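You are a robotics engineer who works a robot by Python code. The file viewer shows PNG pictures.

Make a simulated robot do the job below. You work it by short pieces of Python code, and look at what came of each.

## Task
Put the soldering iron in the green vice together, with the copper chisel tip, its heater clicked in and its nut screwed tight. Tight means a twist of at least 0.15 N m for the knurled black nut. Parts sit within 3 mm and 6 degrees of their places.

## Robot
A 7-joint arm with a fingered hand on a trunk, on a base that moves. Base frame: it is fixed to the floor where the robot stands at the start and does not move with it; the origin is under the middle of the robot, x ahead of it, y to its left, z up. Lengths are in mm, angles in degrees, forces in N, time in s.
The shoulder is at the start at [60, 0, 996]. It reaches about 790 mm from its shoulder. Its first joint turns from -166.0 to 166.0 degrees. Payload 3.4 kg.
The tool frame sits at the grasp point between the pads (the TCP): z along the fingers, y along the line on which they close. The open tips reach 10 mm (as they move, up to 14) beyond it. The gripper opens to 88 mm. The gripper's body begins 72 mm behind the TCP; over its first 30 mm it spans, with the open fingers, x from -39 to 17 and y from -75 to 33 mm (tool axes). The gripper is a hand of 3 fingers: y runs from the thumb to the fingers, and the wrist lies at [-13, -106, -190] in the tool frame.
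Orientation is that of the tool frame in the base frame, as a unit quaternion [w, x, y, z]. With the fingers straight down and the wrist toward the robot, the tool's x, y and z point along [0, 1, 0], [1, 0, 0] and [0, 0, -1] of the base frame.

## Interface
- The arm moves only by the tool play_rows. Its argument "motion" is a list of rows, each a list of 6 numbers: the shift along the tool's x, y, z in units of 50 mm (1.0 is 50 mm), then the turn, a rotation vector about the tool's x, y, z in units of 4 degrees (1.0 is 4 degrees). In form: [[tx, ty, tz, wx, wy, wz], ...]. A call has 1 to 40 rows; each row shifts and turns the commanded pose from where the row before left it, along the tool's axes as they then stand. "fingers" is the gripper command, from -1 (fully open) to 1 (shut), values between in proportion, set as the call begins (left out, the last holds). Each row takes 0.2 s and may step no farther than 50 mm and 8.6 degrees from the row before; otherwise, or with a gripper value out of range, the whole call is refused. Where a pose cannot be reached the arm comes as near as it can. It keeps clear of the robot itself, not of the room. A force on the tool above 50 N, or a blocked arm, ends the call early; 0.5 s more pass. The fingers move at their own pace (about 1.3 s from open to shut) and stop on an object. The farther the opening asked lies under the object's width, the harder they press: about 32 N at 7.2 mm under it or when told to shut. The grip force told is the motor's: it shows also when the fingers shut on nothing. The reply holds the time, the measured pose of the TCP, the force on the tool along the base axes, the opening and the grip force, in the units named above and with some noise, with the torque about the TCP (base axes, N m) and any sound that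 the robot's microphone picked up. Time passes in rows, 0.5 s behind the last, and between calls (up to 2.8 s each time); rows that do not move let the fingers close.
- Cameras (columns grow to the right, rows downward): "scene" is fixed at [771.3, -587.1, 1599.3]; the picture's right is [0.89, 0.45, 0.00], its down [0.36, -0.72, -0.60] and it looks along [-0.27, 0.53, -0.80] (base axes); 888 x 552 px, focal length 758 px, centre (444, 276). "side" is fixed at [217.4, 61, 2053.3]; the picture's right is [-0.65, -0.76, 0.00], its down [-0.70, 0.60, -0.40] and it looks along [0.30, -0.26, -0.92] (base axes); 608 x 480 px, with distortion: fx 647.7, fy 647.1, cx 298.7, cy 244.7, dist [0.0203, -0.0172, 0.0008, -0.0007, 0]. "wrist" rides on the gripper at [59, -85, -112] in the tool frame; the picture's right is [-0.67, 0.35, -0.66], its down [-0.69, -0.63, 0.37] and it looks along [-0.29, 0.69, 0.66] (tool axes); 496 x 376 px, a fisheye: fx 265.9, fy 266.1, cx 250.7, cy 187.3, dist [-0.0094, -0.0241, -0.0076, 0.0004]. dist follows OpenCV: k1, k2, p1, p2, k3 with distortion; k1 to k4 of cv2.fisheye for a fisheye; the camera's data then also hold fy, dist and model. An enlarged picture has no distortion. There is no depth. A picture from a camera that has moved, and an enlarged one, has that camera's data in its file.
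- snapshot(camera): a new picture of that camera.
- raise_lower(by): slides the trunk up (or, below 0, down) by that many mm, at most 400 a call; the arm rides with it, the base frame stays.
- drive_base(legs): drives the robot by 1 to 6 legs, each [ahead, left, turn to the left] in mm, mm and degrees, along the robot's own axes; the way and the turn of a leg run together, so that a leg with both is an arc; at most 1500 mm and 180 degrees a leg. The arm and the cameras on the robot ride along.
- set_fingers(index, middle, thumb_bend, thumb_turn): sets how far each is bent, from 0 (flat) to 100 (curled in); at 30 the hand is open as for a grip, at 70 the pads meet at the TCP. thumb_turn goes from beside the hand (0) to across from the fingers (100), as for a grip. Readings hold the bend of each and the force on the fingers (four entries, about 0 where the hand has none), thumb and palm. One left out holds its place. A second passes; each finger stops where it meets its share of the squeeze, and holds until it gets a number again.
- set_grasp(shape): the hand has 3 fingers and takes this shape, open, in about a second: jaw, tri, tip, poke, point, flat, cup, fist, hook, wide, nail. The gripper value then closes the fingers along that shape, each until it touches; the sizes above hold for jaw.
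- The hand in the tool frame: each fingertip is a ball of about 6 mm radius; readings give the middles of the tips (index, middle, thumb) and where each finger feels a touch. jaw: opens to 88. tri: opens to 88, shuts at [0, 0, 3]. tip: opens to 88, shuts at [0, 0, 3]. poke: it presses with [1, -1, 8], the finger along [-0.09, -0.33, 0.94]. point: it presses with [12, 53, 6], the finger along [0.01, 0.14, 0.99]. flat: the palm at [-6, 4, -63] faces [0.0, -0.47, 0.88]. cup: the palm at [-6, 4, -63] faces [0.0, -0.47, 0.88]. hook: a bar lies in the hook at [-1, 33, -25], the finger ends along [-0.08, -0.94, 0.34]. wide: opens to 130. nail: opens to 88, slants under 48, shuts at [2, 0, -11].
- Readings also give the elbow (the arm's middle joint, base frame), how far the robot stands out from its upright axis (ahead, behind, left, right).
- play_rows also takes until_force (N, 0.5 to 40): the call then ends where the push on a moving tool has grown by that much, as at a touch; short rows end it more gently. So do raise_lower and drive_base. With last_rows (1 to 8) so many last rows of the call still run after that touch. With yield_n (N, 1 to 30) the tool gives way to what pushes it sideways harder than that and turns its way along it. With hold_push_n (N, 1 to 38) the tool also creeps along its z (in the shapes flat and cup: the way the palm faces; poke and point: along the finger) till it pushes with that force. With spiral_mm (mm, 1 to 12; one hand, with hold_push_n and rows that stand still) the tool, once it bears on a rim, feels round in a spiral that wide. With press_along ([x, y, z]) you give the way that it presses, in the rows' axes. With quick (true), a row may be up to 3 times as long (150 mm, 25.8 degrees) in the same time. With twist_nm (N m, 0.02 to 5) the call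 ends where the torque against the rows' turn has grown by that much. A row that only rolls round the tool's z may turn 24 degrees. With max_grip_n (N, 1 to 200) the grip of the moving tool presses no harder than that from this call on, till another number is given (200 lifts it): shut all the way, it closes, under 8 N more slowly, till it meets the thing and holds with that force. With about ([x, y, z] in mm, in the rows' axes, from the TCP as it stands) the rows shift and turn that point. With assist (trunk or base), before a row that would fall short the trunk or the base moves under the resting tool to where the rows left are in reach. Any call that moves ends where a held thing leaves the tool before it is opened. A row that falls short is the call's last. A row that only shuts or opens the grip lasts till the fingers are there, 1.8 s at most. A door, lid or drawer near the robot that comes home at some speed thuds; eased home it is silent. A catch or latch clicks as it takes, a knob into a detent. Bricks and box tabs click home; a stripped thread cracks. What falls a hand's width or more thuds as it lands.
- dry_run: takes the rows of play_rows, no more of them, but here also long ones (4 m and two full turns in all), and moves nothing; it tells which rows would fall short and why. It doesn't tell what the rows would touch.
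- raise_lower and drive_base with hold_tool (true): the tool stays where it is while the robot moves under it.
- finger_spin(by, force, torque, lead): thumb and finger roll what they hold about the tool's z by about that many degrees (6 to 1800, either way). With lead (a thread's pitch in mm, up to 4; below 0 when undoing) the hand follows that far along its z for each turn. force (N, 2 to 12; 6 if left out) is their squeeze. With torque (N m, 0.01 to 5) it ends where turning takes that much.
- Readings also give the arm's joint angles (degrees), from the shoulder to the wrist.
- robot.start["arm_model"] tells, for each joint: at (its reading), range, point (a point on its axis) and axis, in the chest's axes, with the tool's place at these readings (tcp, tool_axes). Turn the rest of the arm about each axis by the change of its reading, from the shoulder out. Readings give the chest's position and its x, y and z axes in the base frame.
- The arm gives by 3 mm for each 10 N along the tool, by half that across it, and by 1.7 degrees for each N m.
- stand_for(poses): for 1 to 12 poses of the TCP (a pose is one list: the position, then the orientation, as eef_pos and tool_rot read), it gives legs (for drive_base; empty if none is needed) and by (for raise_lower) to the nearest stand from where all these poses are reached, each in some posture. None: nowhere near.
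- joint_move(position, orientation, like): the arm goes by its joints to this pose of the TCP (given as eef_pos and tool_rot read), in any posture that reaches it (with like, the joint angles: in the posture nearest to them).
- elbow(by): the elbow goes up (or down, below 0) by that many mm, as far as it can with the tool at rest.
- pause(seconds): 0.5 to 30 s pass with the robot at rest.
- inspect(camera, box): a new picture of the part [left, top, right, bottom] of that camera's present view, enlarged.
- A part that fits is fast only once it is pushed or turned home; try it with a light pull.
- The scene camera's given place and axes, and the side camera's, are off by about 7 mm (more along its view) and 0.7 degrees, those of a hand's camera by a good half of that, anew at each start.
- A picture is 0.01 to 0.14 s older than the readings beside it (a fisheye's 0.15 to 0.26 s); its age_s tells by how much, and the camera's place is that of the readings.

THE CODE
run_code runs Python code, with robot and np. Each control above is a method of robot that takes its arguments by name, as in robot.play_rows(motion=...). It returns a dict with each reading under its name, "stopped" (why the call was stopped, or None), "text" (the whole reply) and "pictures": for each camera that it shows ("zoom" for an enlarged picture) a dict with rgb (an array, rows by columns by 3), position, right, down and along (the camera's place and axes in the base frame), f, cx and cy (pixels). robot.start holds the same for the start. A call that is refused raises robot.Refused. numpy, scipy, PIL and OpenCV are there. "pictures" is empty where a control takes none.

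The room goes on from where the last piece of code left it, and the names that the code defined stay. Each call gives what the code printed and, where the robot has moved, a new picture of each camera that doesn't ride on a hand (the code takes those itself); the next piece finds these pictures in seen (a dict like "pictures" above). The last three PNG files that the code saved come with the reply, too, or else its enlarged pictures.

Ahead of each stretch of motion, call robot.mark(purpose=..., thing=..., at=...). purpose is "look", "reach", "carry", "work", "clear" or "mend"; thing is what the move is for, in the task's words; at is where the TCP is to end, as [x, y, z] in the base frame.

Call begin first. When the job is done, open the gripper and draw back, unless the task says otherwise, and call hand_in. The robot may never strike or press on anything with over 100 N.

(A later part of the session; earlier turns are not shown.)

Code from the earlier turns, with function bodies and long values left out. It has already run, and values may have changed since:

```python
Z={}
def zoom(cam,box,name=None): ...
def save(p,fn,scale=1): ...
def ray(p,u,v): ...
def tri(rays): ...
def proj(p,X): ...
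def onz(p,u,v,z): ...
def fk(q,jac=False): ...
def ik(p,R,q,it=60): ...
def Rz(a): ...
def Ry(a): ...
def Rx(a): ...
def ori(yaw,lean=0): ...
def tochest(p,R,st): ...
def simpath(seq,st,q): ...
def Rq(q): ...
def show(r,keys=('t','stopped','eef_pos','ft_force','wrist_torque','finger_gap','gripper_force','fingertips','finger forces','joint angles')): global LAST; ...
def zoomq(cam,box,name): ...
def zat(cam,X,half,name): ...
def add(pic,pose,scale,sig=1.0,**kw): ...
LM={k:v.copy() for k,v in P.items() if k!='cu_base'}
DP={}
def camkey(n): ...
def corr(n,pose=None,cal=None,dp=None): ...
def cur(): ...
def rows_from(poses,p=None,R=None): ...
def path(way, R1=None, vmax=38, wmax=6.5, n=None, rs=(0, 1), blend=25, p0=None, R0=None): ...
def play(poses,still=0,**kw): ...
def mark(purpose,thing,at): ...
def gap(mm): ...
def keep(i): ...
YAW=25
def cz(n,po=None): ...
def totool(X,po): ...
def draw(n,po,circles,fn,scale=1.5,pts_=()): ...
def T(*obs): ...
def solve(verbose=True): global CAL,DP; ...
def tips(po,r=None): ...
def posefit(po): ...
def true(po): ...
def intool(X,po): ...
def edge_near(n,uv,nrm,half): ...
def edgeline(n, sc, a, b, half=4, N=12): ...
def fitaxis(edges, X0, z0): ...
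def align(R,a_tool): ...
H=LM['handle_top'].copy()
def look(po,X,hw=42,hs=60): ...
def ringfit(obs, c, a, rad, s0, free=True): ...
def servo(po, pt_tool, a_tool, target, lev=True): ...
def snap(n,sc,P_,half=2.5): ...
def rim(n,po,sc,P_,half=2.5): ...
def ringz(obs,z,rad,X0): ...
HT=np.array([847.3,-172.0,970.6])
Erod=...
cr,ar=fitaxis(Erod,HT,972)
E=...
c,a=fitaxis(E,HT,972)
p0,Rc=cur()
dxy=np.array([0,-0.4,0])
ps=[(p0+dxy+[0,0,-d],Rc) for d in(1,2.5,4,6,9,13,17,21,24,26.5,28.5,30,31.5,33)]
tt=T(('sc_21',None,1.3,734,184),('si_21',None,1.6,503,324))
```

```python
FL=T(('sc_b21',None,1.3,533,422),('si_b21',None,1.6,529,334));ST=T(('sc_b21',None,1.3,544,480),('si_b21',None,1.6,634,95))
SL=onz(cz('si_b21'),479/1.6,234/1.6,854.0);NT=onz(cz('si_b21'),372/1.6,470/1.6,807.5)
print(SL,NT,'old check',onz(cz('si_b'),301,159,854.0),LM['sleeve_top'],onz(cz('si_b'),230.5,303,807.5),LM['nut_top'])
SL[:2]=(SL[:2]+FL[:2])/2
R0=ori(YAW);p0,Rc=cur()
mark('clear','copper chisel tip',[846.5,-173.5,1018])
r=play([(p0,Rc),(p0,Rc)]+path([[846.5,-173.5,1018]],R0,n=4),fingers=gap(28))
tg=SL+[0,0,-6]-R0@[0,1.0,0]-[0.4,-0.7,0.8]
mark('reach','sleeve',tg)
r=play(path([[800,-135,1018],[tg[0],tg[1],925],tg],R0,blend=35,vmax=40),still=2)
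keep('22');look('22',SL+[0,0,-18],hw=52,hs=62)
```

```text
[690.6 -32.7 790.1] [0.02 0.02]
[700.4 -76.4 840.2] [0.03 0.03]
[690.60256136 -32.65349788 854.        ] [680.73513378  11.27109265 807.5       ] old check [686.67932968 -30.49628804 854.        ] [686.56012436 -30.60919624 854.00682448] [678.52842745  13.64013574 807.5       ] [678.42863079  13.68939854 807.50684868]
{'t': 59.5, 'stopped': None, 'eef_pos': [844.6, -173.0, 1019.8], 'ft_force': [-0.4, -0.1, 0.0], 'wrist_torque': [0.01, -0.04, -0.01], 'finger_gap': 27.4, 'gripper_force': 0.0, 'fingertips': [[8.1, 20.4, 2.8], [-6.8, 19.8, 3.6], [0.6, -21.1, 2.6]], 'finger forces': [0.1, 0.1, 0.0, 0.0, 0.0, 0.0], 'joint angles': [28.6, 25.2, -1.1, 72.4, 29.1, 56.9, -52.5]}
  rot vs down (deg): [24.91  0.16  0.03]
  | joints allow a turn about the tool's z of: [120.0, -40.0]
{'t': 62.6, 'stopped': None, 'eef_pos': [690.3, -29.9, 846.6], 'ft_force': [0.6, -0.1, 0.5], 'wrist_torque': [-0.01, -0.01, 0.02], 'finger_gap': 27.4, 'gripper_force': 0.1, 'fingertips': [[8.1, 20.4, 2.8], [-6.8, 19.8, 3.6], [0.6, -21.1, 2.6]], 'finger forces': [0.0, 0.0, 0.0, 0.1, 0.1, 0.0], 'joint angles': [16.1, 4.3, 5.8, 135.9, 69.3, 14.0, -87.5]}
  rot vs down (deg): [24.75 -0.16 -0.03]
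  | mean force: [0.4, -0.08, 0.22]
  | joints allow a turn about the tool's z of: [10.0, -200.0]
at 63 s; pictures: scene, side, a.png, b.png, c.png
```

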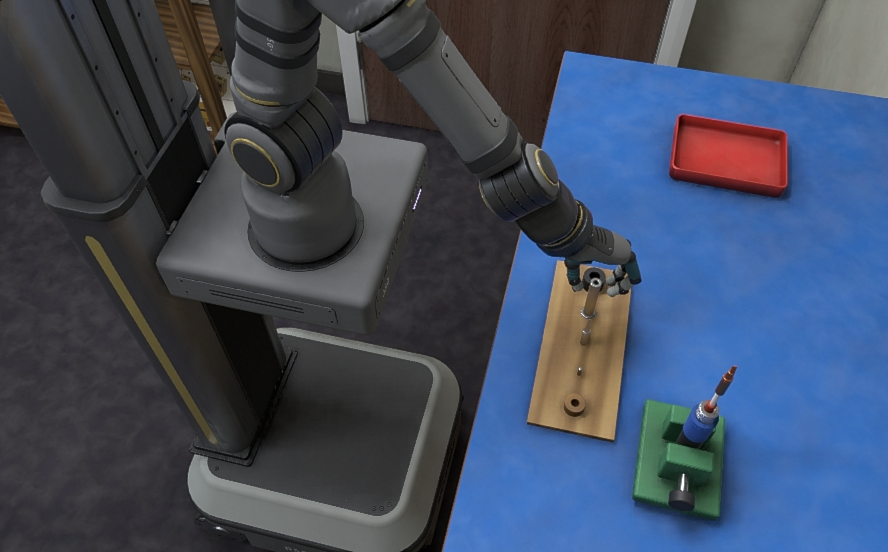

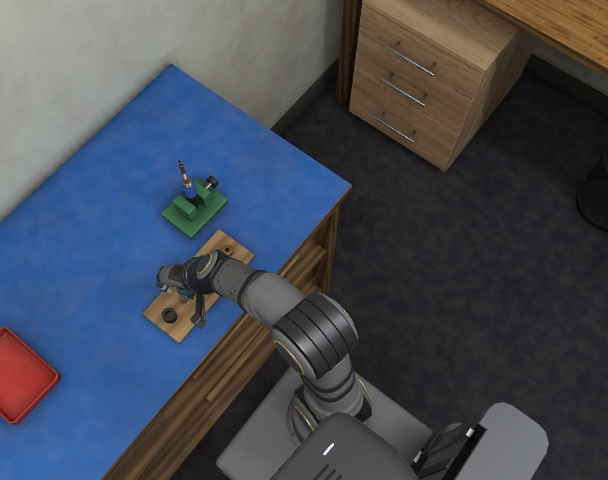

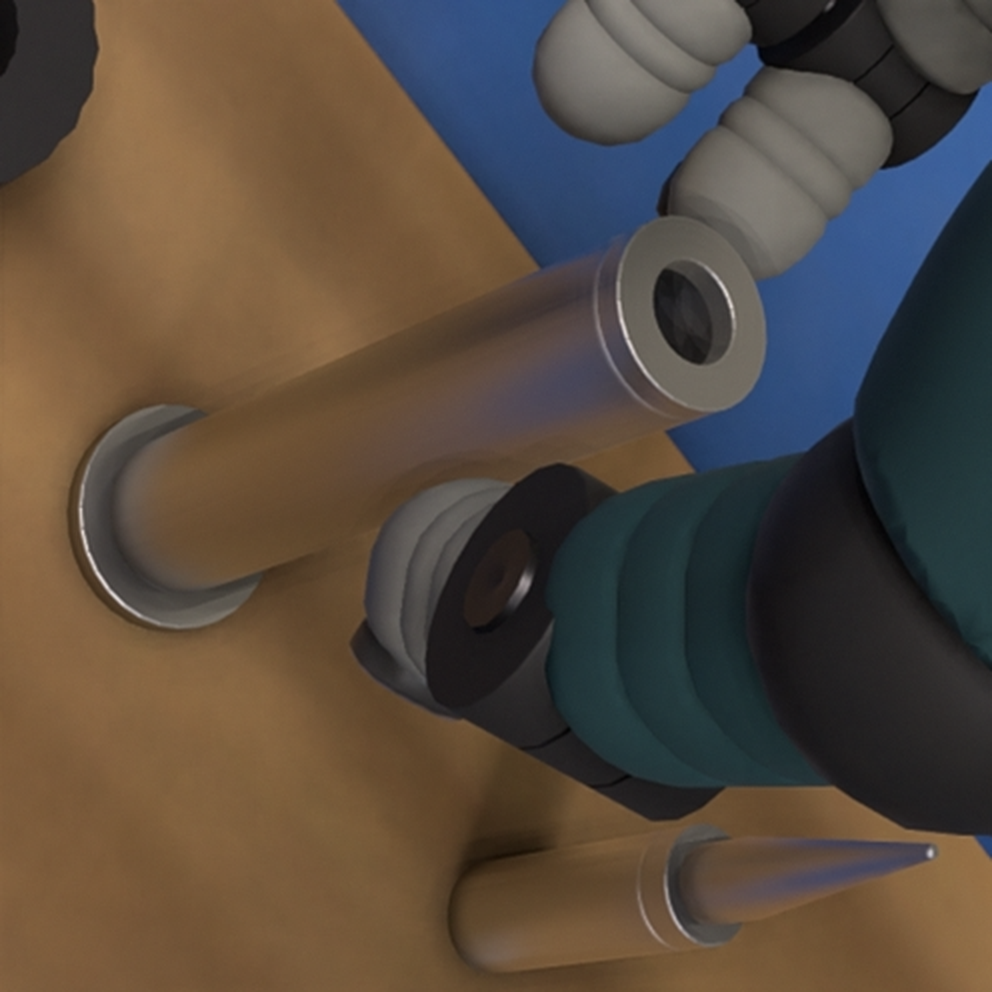

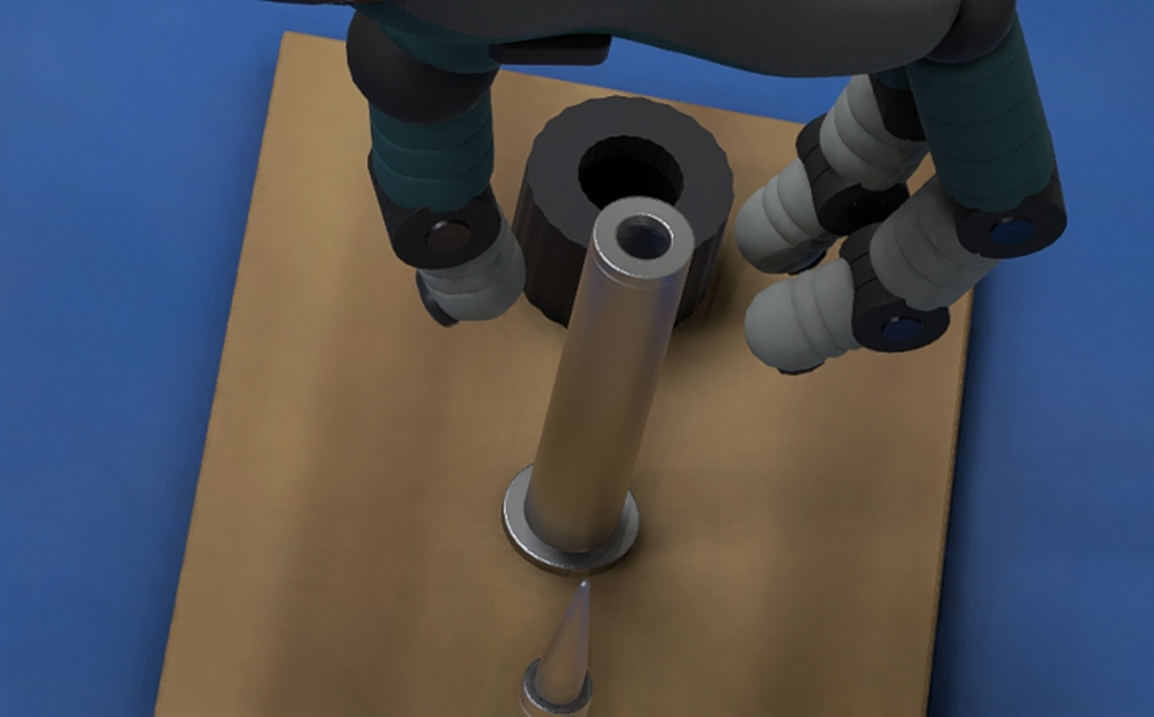

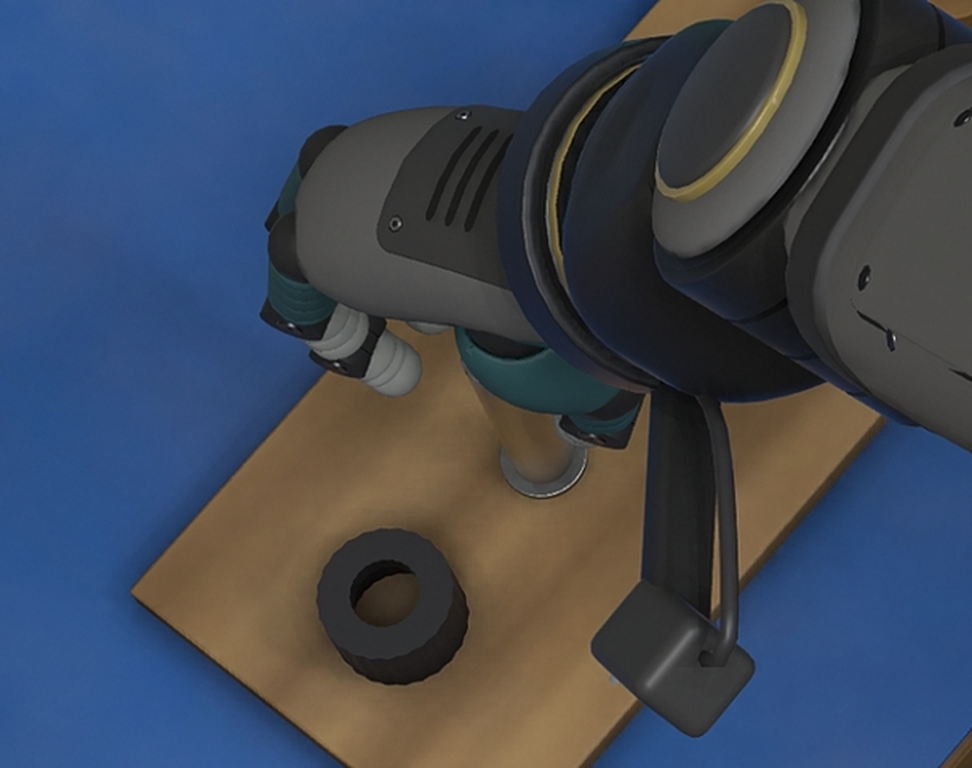

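```python
LM['sl2']=SL.copy();LM['fl2']=FL.copy();LM['st2']=ST.copy()
add('w22','22',2,1.0,sl2=(694,312),fl2=(172,516),st2=(932,853));add('si_22','22',1.6,1.0,T_s1=(395,224),T_s2=(464,115))
posefit('22')
Fi=T(('sc_22',None,1.3,777,234),('si_22',None,1.6,396,370),('w22','22',2,612,66))
Fm=T(('sc_22',None,1.3,787,327),('w22','22',2,749,202))
Ft=T(('sc_22',None,1.3,477,272),('w22','22',2,459,571))
s=T(('sc_22',None,1.3,644,237),('w22','22',2,694,312))
for X in(Fi,Fm,Ft,s,FL):print(np.round(intool(X,'22'),1))
```

```text
pose 22 [ 0.86 -0.62 -0.36 -0.05 -0.29 -0.13]
   []
[704.9 -16.4 843.6] [0.31 0.4  0.46]
[711.  -30.2 844. ] [0.34 0.34]
[672.1 -39.2 843.6] [0.21 0.21]
[690.6 -32.6 854. ] [0.05 0.05]
[ 7.2 18.3  2.7]
[-8.  18.2  2.4]
[  0.  -21.    2.5]
[-1.6 -1.3 -7.8]
[-1.5 -1.8 56.2]
at 63 s; pictures: none, as the robot has not moved
```

```python
r=robot.play_rows(motion=[[-1.4/50,-1.1/50,0,0,0,0]],fingers=gap(20));show(r)
r=robot.play_rows(motion=[[0]*6]*3,fingers=1,max_grip_n=6);show(r)
keep('23');look('23',SL+[0,0,-18],hw=52,hs=62)
```

```text
{'t': 63.4, 'stopped': None, 'eef_pos': [690.0, -33.6, 846.5], 'ft_force': [0.6, -0.2, 1.0], 'wrist_torque': [-0.05, 0.01, -0.03], 'finger_gap': 22.9, 'gripper_force': 0.1, 'fingertips': [[6.6, 16.9, 3.6], [-7.2, 16.7, 2.7], [0.6, -16.5, 1.7]], 'finger forces': [0.0, 0.0, 0.1, 0.1, 0.0, 0.0], 'joint angles': [16.4, 4.2, 5.7, 136.1, 69.7, 14.2, -88.2]}
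  rot vs down (deg): [24.75 -0.16 -0.03]
  | joints allow a turn about the tool's z of: [10.0, -200.0]
{'t': 64.9, 'stopped': None, 'eef_pos': [690.1, -33.5, 846.7], 'ft_force': [0.2, 0.3, -0.4], 'wrist_torque': [0.0, 0.0, 0.01], 'finger_gap': 7.0, 'gripper_force': 6.0, 'fingertips': [[6.9, 10.0, 3.9], [-7.4, 8.9, 2.9], [1.1, -8.9, 1.6]], 'finger forces': [3.2, 3.1, 0.0, 0.0, 5.0, 0.1], 'joint angles': [16.4, 4.2, 5.7, 136.1, 69.7, 14.2, -88.2]}
  rot vs down (deg): [24.75 -0.16 -0.03]
  | mean force: [0.07, 0.35, 0.31]
  | joints allow a turn about the tool's z of: [10.0, -200.0]
at 65 s; pictures: scene, side, a.png, b.png, c.png
```

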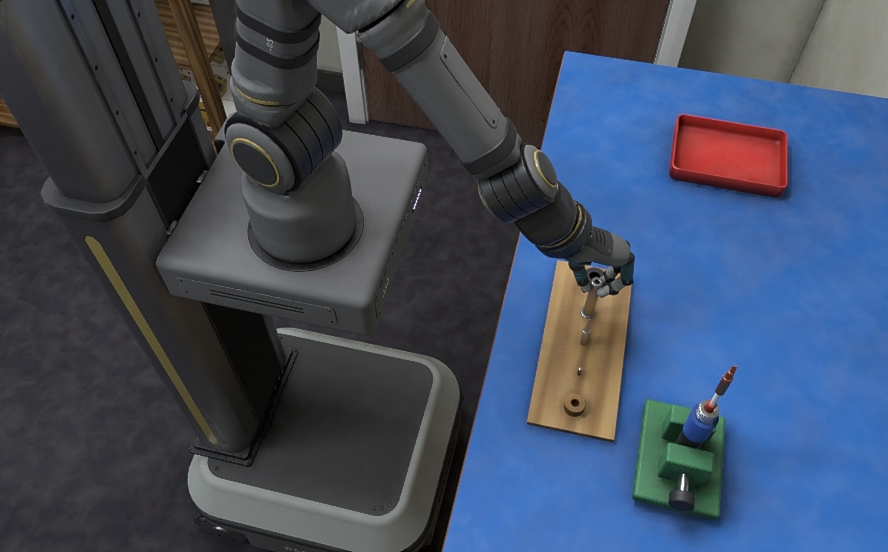

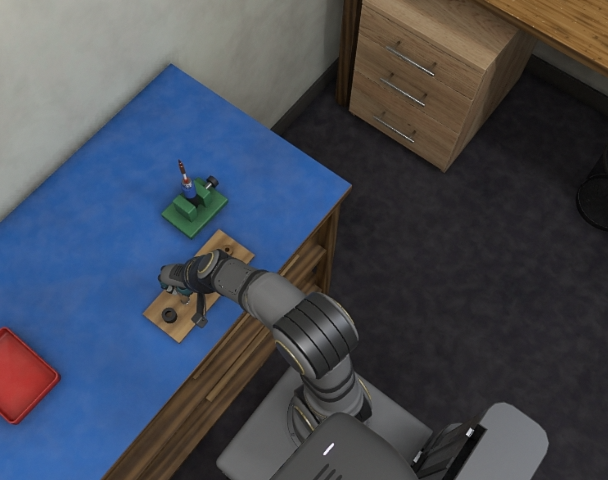

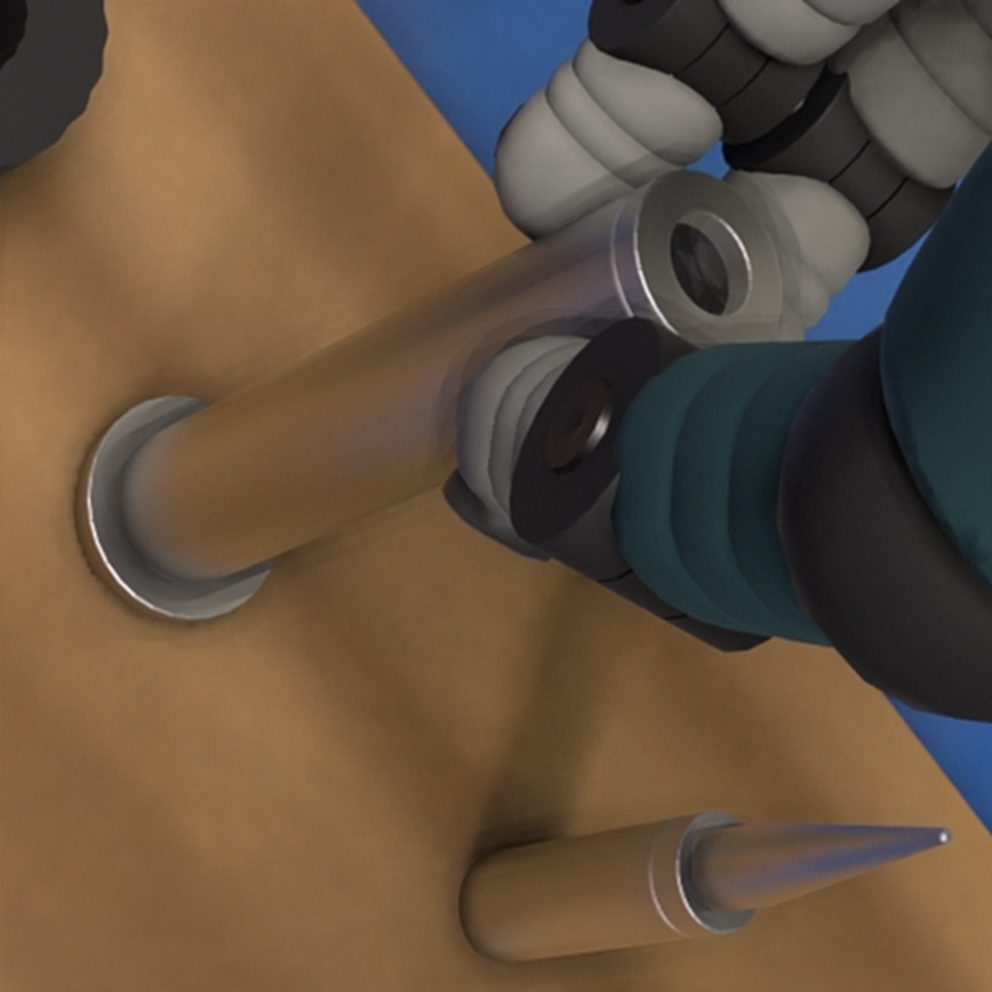

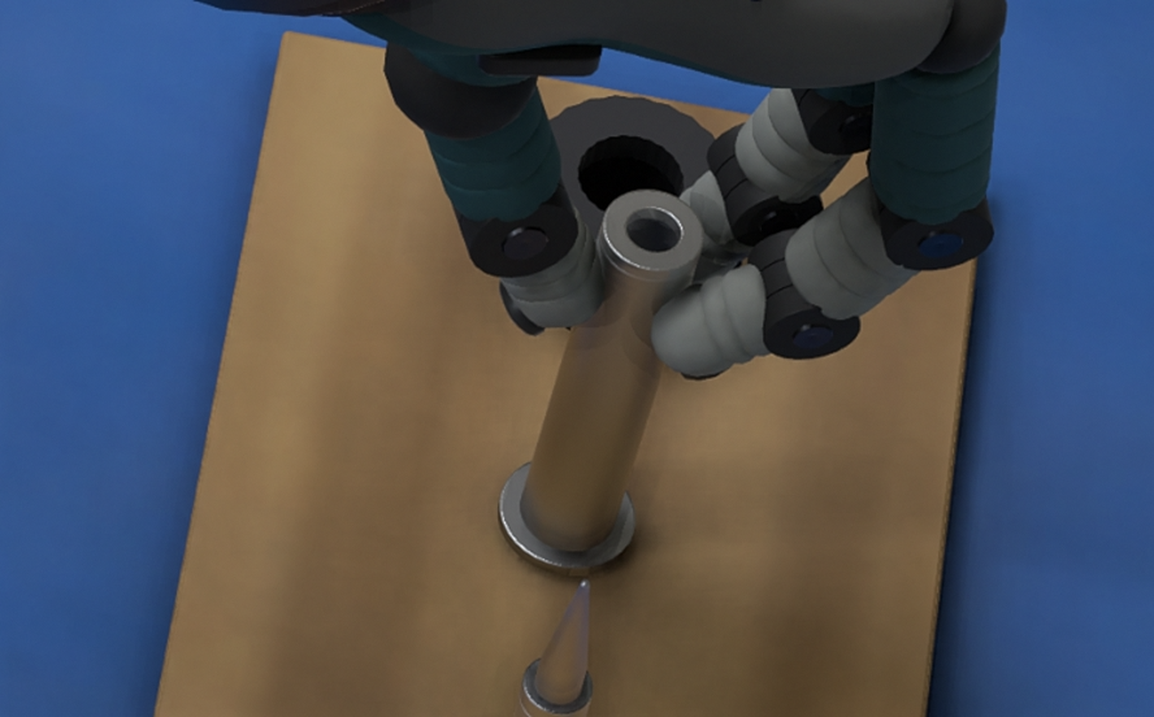

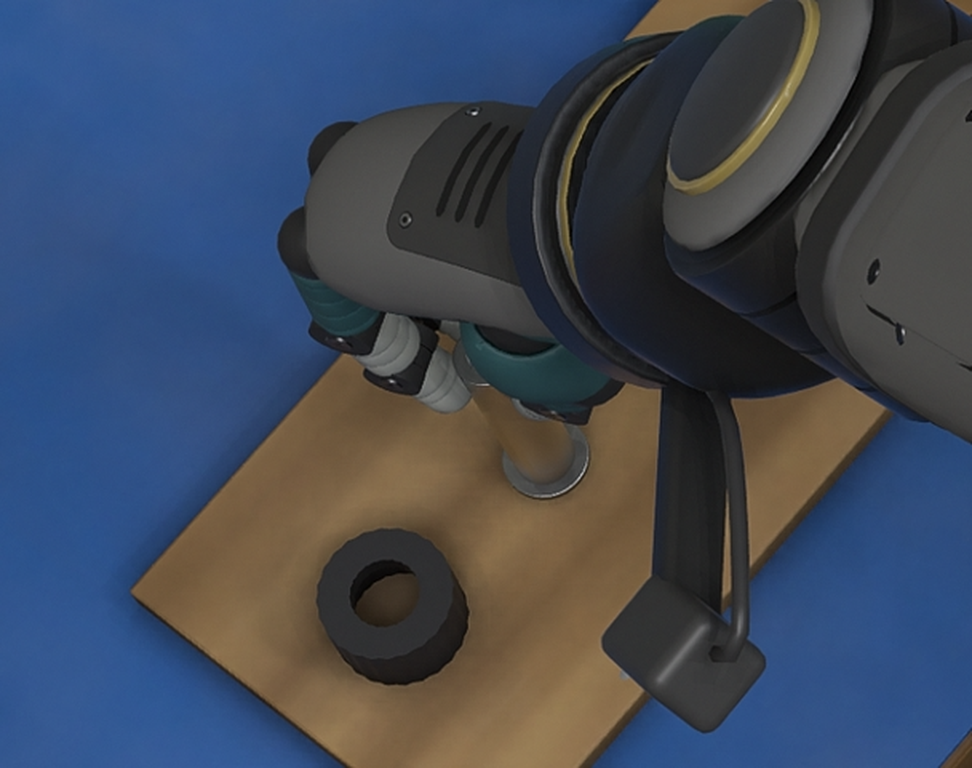

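```python
add('w23','23',2,1.0,st2=(944,836));add('si_23','23',1.6,1.0,T_s1=(405,219),T_s2=(473,111));posefit('23')
s=T(('sc_23',None,1.3,653,229),('w23','23',2,711,262));f=T(('sc_23',None,1.3,567,513),('w23','23',2,183,507),('si_23',None,1.6,546,456))
a=(s-f)/np.linalg.norm(s-f);print(np.degrees(a[:2]))
p,R=true('23');a_t=R.T@a;b_t=R.T@(s-66.6*a-p);print(b_t,a_t)
TT=np.array([847.4,-171.9,995.2])
R1=align(ori(YAW),a_t);tg=TT+[0,0,5]-R1@b_t-[0.7,0.2,0]
mark('carry','sleeve',tg)
p0,Rc=cur()
ps=path([p0+[0,0,110],[790,-125,1078],[tg[0],tg[1],1080],tg],R1,blend=40,vmax=34,rs=(0.15,0.8))
for p,R in ps:print(np.round(p+R@b_t,1))
print(robot.dry_run(motion=rows_from(ps))['text'])
r=play(ps,still=2)
keep('24');look('24',TT+[0,0,18],hw=58,hs=66)
```

```text
pose 23 [-1.12 -0.72 -0.39 -1.04  0.6  -0.32]
   []
[691.4 -30.6 854.2] [0.31 0.31]
[689.9 -32.9 789.8] [0.26 0.57 0.32]
[1.30460108 2.04809024]
[ 1.47515301  2.14621526 58.60273093] [ 0.01048515  0.02117225 -0.99972086]
[691.6 -31.2 791.8]
[691.6 -31.2 802.4]
[691.6 -31.2 818.8]
[691.6 -31.2 840.3]
[691.9 -31.3 865.9]
[696.9 -35.8 893.7]
[709.7 -47.2 919.4]
[727.4 -63.2 941.2]
[745.6 -79.6 963.2]
[763.5 -95.8 984.8]
[ 781.3 -111.9 1004.3]
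[ 800.5 -129.4 1016.4]
[ 819.  -146.5 1020.4]
[ 834.7 -161.  1019.8]
[ 845.8 -171.3 1014.2]
[ 846.7 -172.1 1003.9]
[ 846.7 -172.1 1000.2]
every row is in reach
fingertips at the last pose, as now bent (base frame): [[852.0, -163.0, 1054.0], [857.0, -177.0, 1055.0], [838.0, -178.0, 1056.0]]
{'t': 69.0, 'stopped': None, 'eef_pos': [845.4, -173.0, 1056.3], 'ft_force': [-0.1, -0.3, -0.8], 'wrist_torque': [0.0, 0.01, 0.01], 'finger_gap': 5.4, 'gripper_force': 5.8, 'fingertips': [[7.2, 8.6, 2.2], [-6.4, 7.5, 3.2], [1.5, -10.3, 2.5]], 'finger forces': [3.7, 2.5, 0.0, 0.0, 4.8, 0.0], 'joint angles': [28.5, 25.1, -2.4, 66.0, 29.9, 62.9, -50.3]}
  rot vs down (deg): [24.9  -1.    0.77]
  | mean force: [0.28, -0.11, -0.41]
  | joints allow a turn about the tool's z of: [110.0, -30.0]
at 69 s; pictures: scene, side, a.png, b.png, c.png
```

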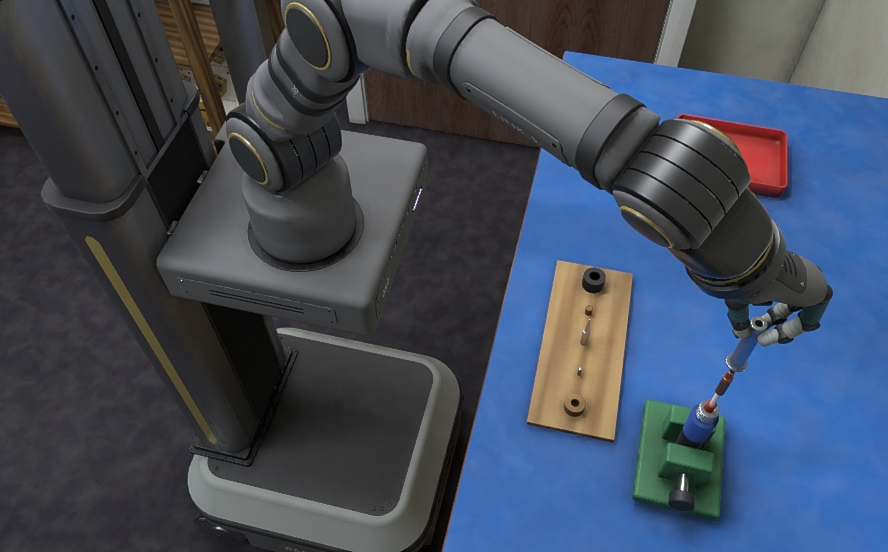

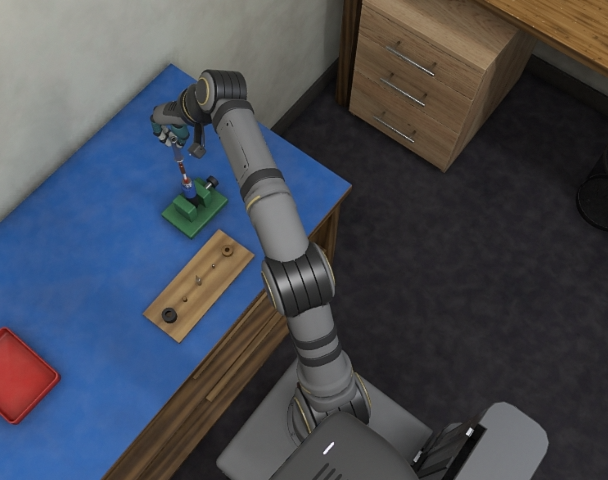

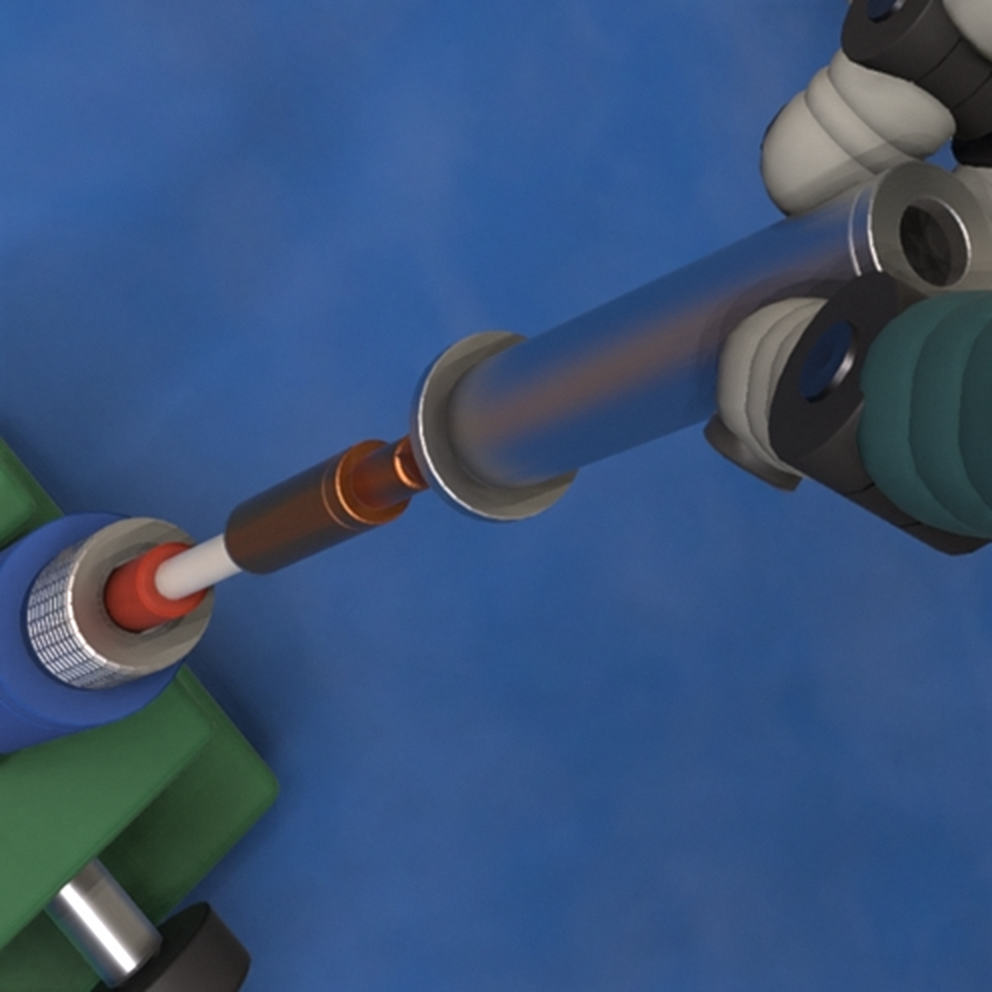

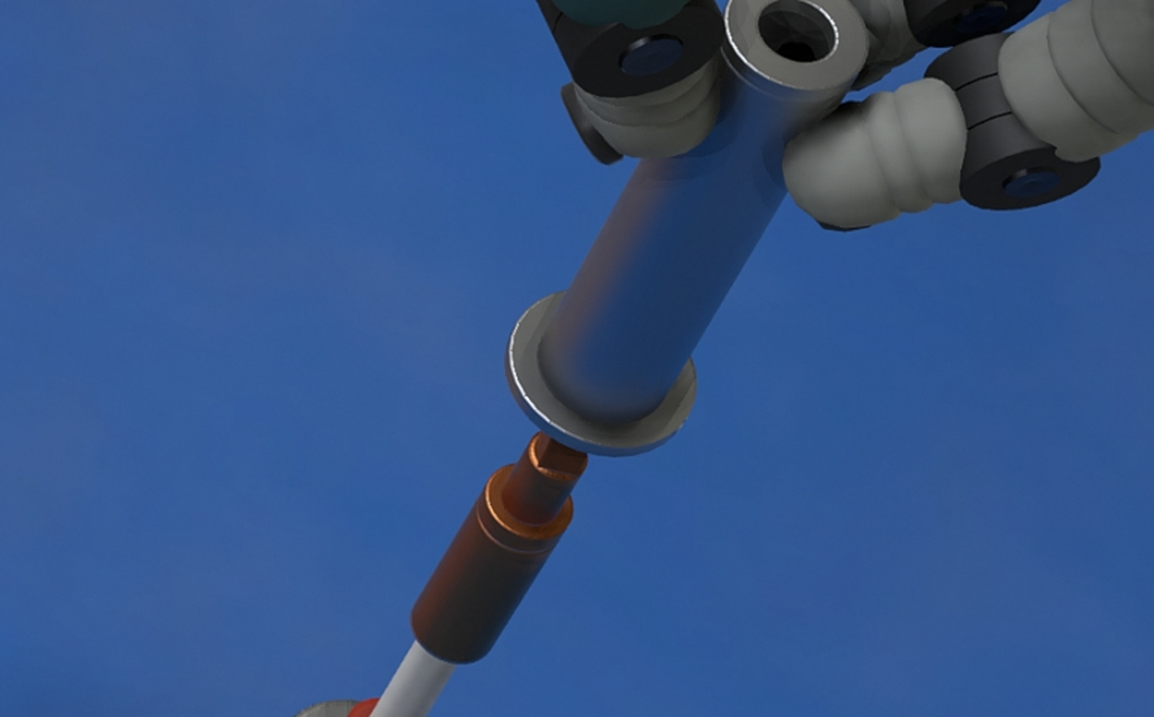

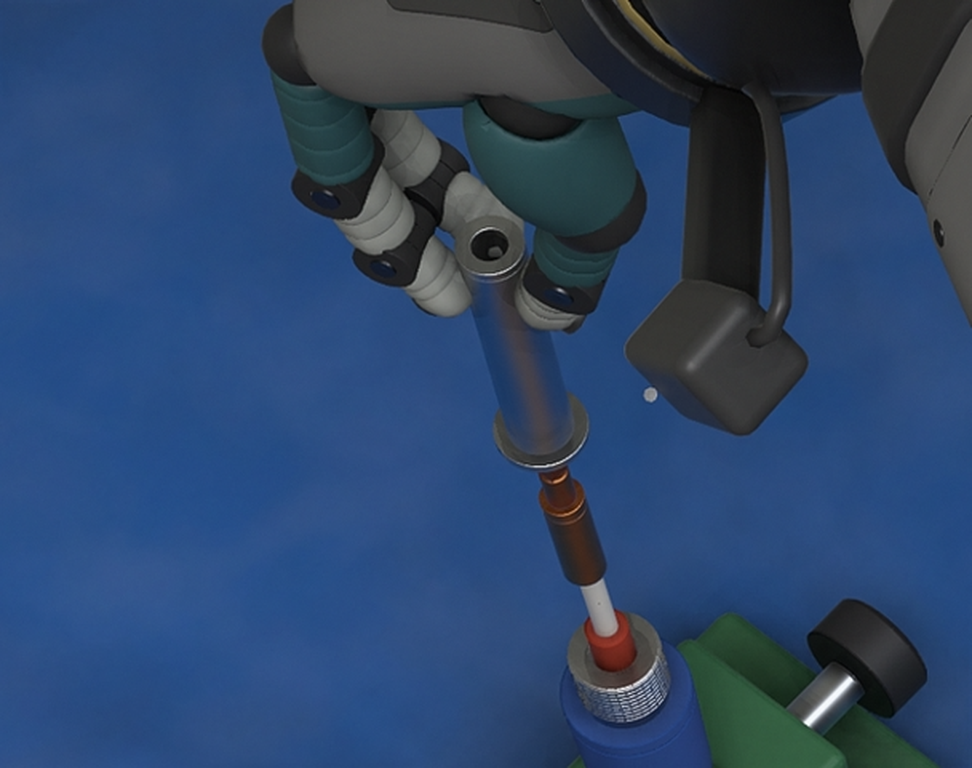

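```python
sh=T(('sc_24',None,1.3,529,500),('si_24',None,1.6,561,495));LM['sh3']=sh
add('w24','24',2,1.0,sh3=(374,480),rtop4=(175,578),handle_top=(142,596));posefit('24')
s=T(('sc_24',None,1.3,798,29),('w24','24',2,935,244),('si_24',None,1.6,490,245))
T(('sc_24',None,1.3,798,29),('si_24',None,1.6,490,245))
f=T(('sc_24',None,1.3,603,368),('w24','24',2,498,424),('si_24',None,1.6,541,429))
Et=[('w24','24',edgeline('w24',2,(245,500),(340,454)),4.46),('w24','24',edgeline('w24',2,(280,569),(375,527)),4.46),
   ('sc_24',None,edgeline('sc_24',1.3,(419,598),(478,497)),4.46),('sc_24',None,edgeline('sc_24',1.3,(493,646),(562,536)),4.46)]
ct,at=fitaxis(Et,TT,974)
a=(s-f)/np.linalg.norm(s-f);print(np.degrees(a[:2]),np.linalg.norm(s-f))
```

```text
[ 847.3 -171.8  974.9] [0.06 0.06]
pose 24 [-0.02  0.42  0.06  0.34  0.07  0.  ]
   []
[ 845.5 -173.1 1066.3] [0.3  0.41 0.23]
[ 845.6 -172.9 1066.2] [0.14 0.14]
[ 846.6 -171.6 1001.5] [0.33 0.18 0.26]
axis at z 974 [ 847.41 -171.89] tilt deg [0.04 0.07] res [-0.04, -0.04, -0.01, -0.01]
[-0.90824645 -1.29421606] 64.75699939868821
at 69 s; pictures: none, as the robot has not moved
```

```python
p,R=true('24');a_t=R.T@a;b_t=R.T@(f-2.3*a-p)
AXy=np.array([847.4,-171.9])
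tg,R1=servo('24',b_t,a_t,np.r_[AXy,979]);print(tg)
mark('carry','sleeve',tg)
r=play(path([tg+[0,0,15],tg],R1,n=5,rs=(0,0.4),blend=2),still=2,until_force=2.5)
keep('25');look('25',TT+[0,0,2],hw=58,hs=72)
```

```text
[ 847.09482713 -172.01731991 1036.07684513]
{'t': 70.8, 'stopped': "stopped in row 6: the force on the tool changed by as much as was asked; the commanded pose now lies on the row's line, as far along as the tool got", 'eef_pos': [846.9, -171.9, 1041.5], 'ft_force': [0.0, 0.6, 0.4], 'wrist_torque': [0.0, 0.0, 0.0], 'finger_gap': 7.8, 'gripper_force': 5.8, 'fingertips': [[7.2, 8.6, 2.2], [-6.4, 7.5, 3.2], [-0.6, -10.4, 1.4]], 'finger forces': [4.0, 2.9, 0.0, 0.1, 5.1, 0.1], 'joint angles': [27.6, 25.4, -2.5, 68.1, 28.6, 60.8, -50.5]}
  rot vs down (deg): [25.    0.25 -0.03]
  | joints allow a turn about the tool's z of: [120.0, -40.0]
at 71 s; pictures: scene, side, a.png, b.png, c.png
```

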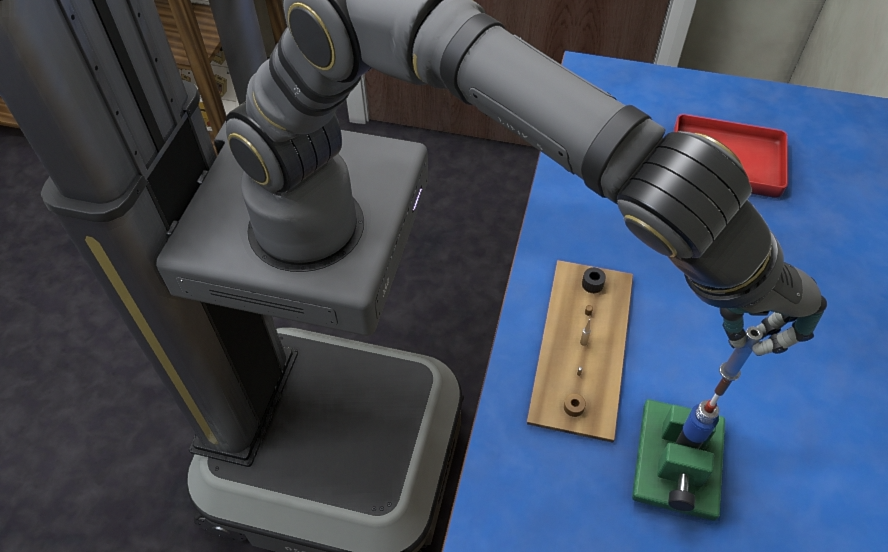

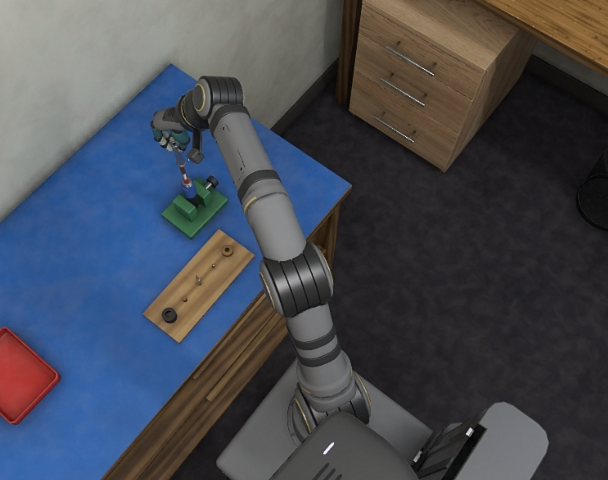

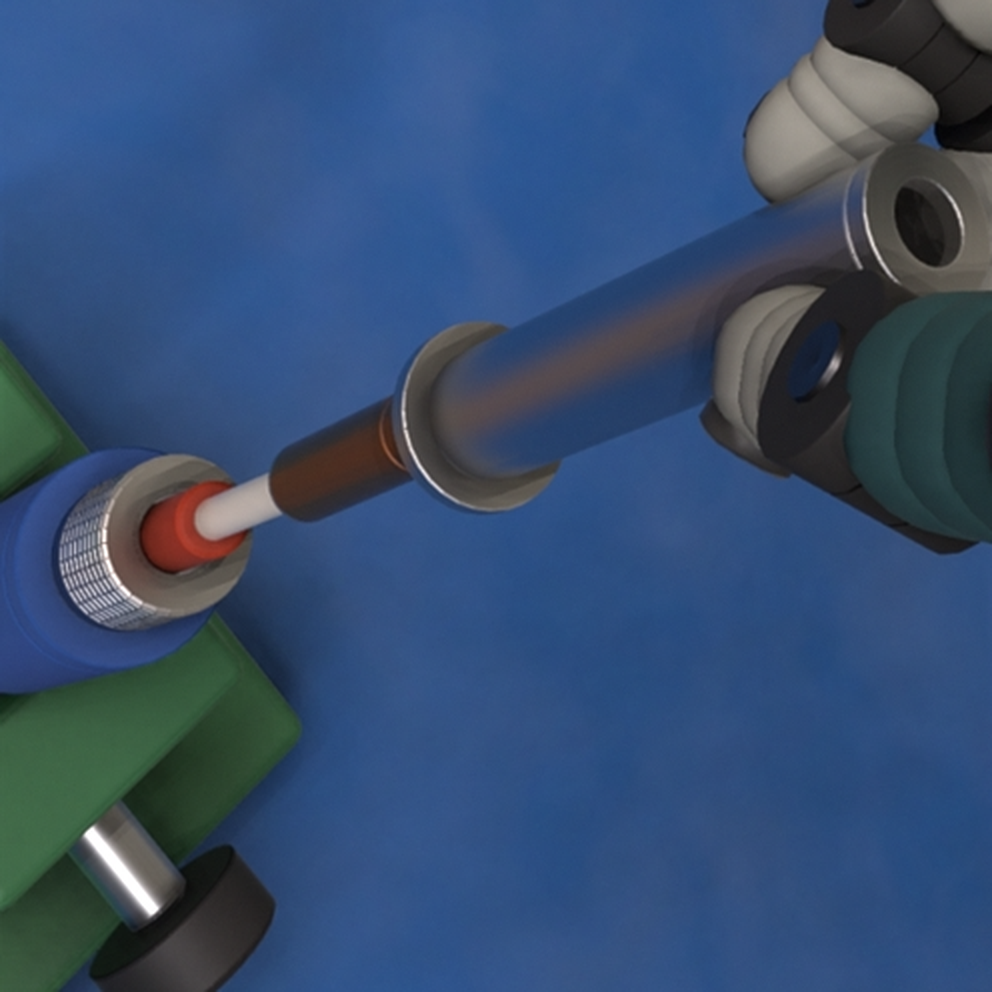

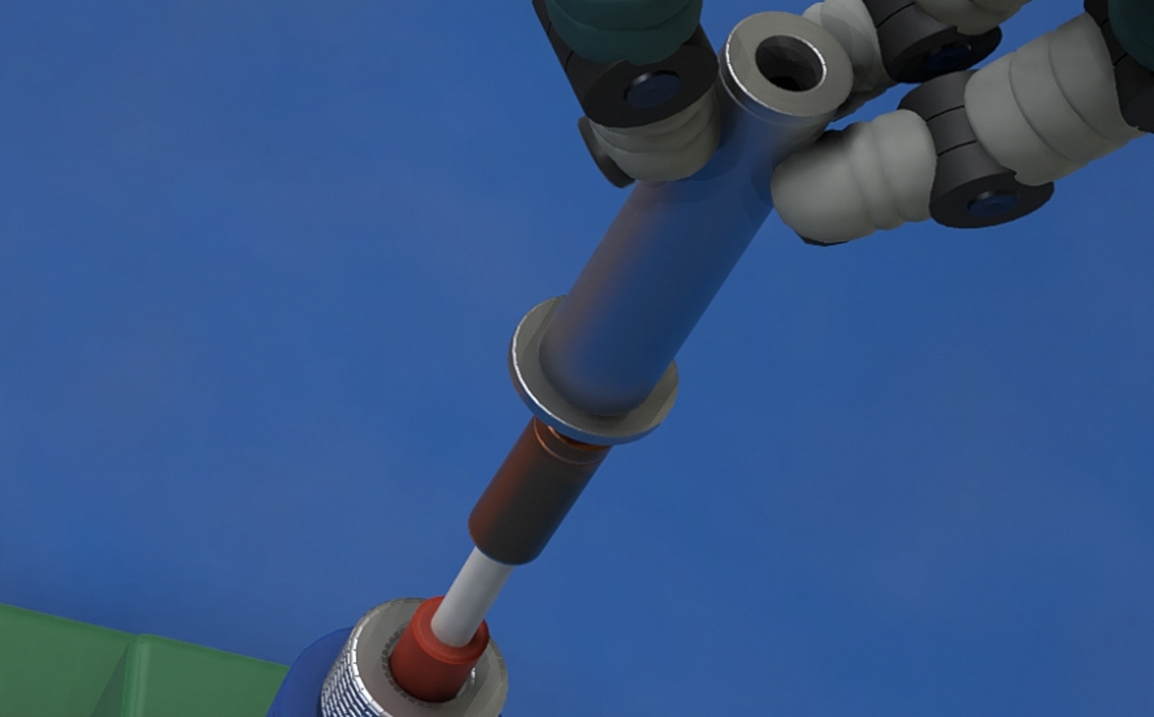

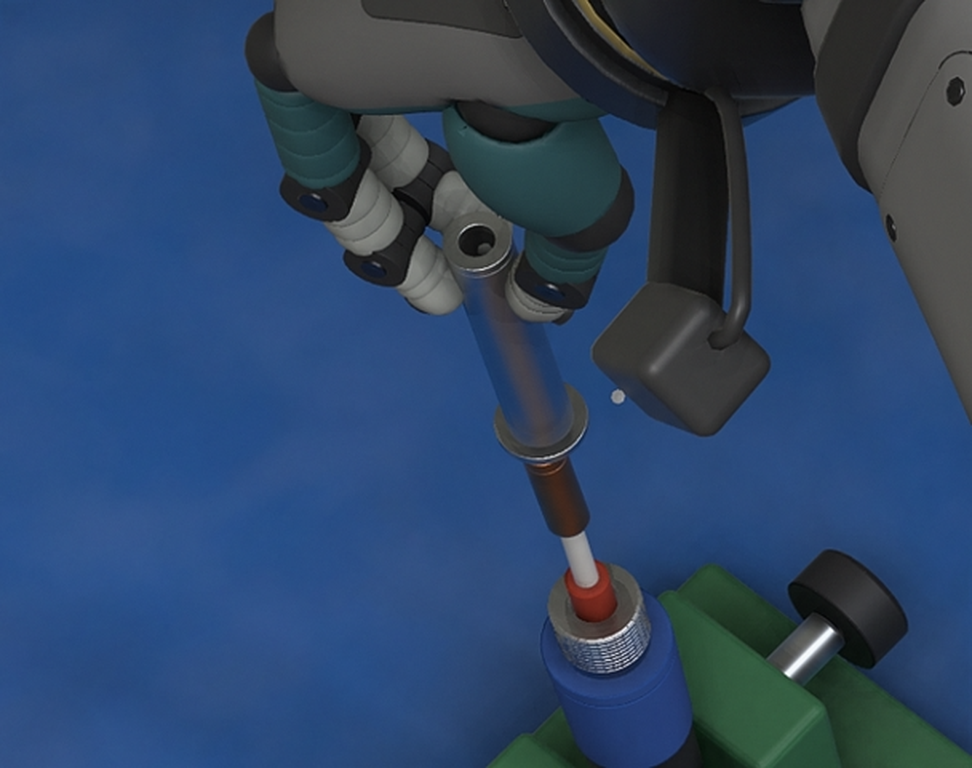

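```python
add('w25','25',2,1.0,rtop4=(216,516),handle_top=(178,534));posefit('25')
s=T(('sc_25',None,1.3,790,63),('w25','25',2,929,222),('si_25',None,1.6,477,240))
f=T(('sc_25',None,1.3,595,362),('w25','25',2,482,415),('si_25',None,1.6,542,422))
Et=[('w25','25',edgeline('w25',2,(292,444),(380,402)),4.46),('w25','25',edgeline('w25',2,(325,517),(405,483)),4.46),
   ('sc_25',None,edgeline('sc_25',1.3,(475,508),(528,424)),4.46),('sc_25',None,edgeline('sc_25',1.3,(545,550),(603,460)),4.46)]
ct,at=fitaxis(Et,TT,974)
a=(s-f)/np.linalg.norm(s-f);print(np.degrees(a[:2]),np.linalg.norm(s-f))
p,R=true('25');print(R.T@(f-2.3*a-p),R.T@a,b_t,a_t)
cs=[(f,9.25,a),(f-2.3*a,9.25,a),(s,6.5,a),(ct+[0,0,0.9],4.5),(ct+[0,0,10.9],3.25)]
draw('w25','25',cs,'a.png',2);draw('sc_25',None,cs,'b.png',1.3)
```

```text
pose 25 [-0.11 -0.44 -0.07 -0.11 -0.03  0.  ]
   []
[ 846.8 -171.7 1050.6] [0.05 0.24 0.25]
[ 845.2 -172.3  986.5] [0.33 0.06 0.33]
axis at z 974 [ 847.55 -171.54] tilt deg [1.42 1.2 ] res [-0.03, -0.03, -0.01, -0.01]
[1.38210133 0.53709143] 64.10677026847927
[ 0.85877073 -1.1707234  57.22277234] [-0.00408524  0.02096694 -0.99977182] [-0.73214258  0.45173518 57.13437461] [ 0.00557286 -0.005074   -0.9999716 ]
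at 71 s; pictures: a.png, b.png
```

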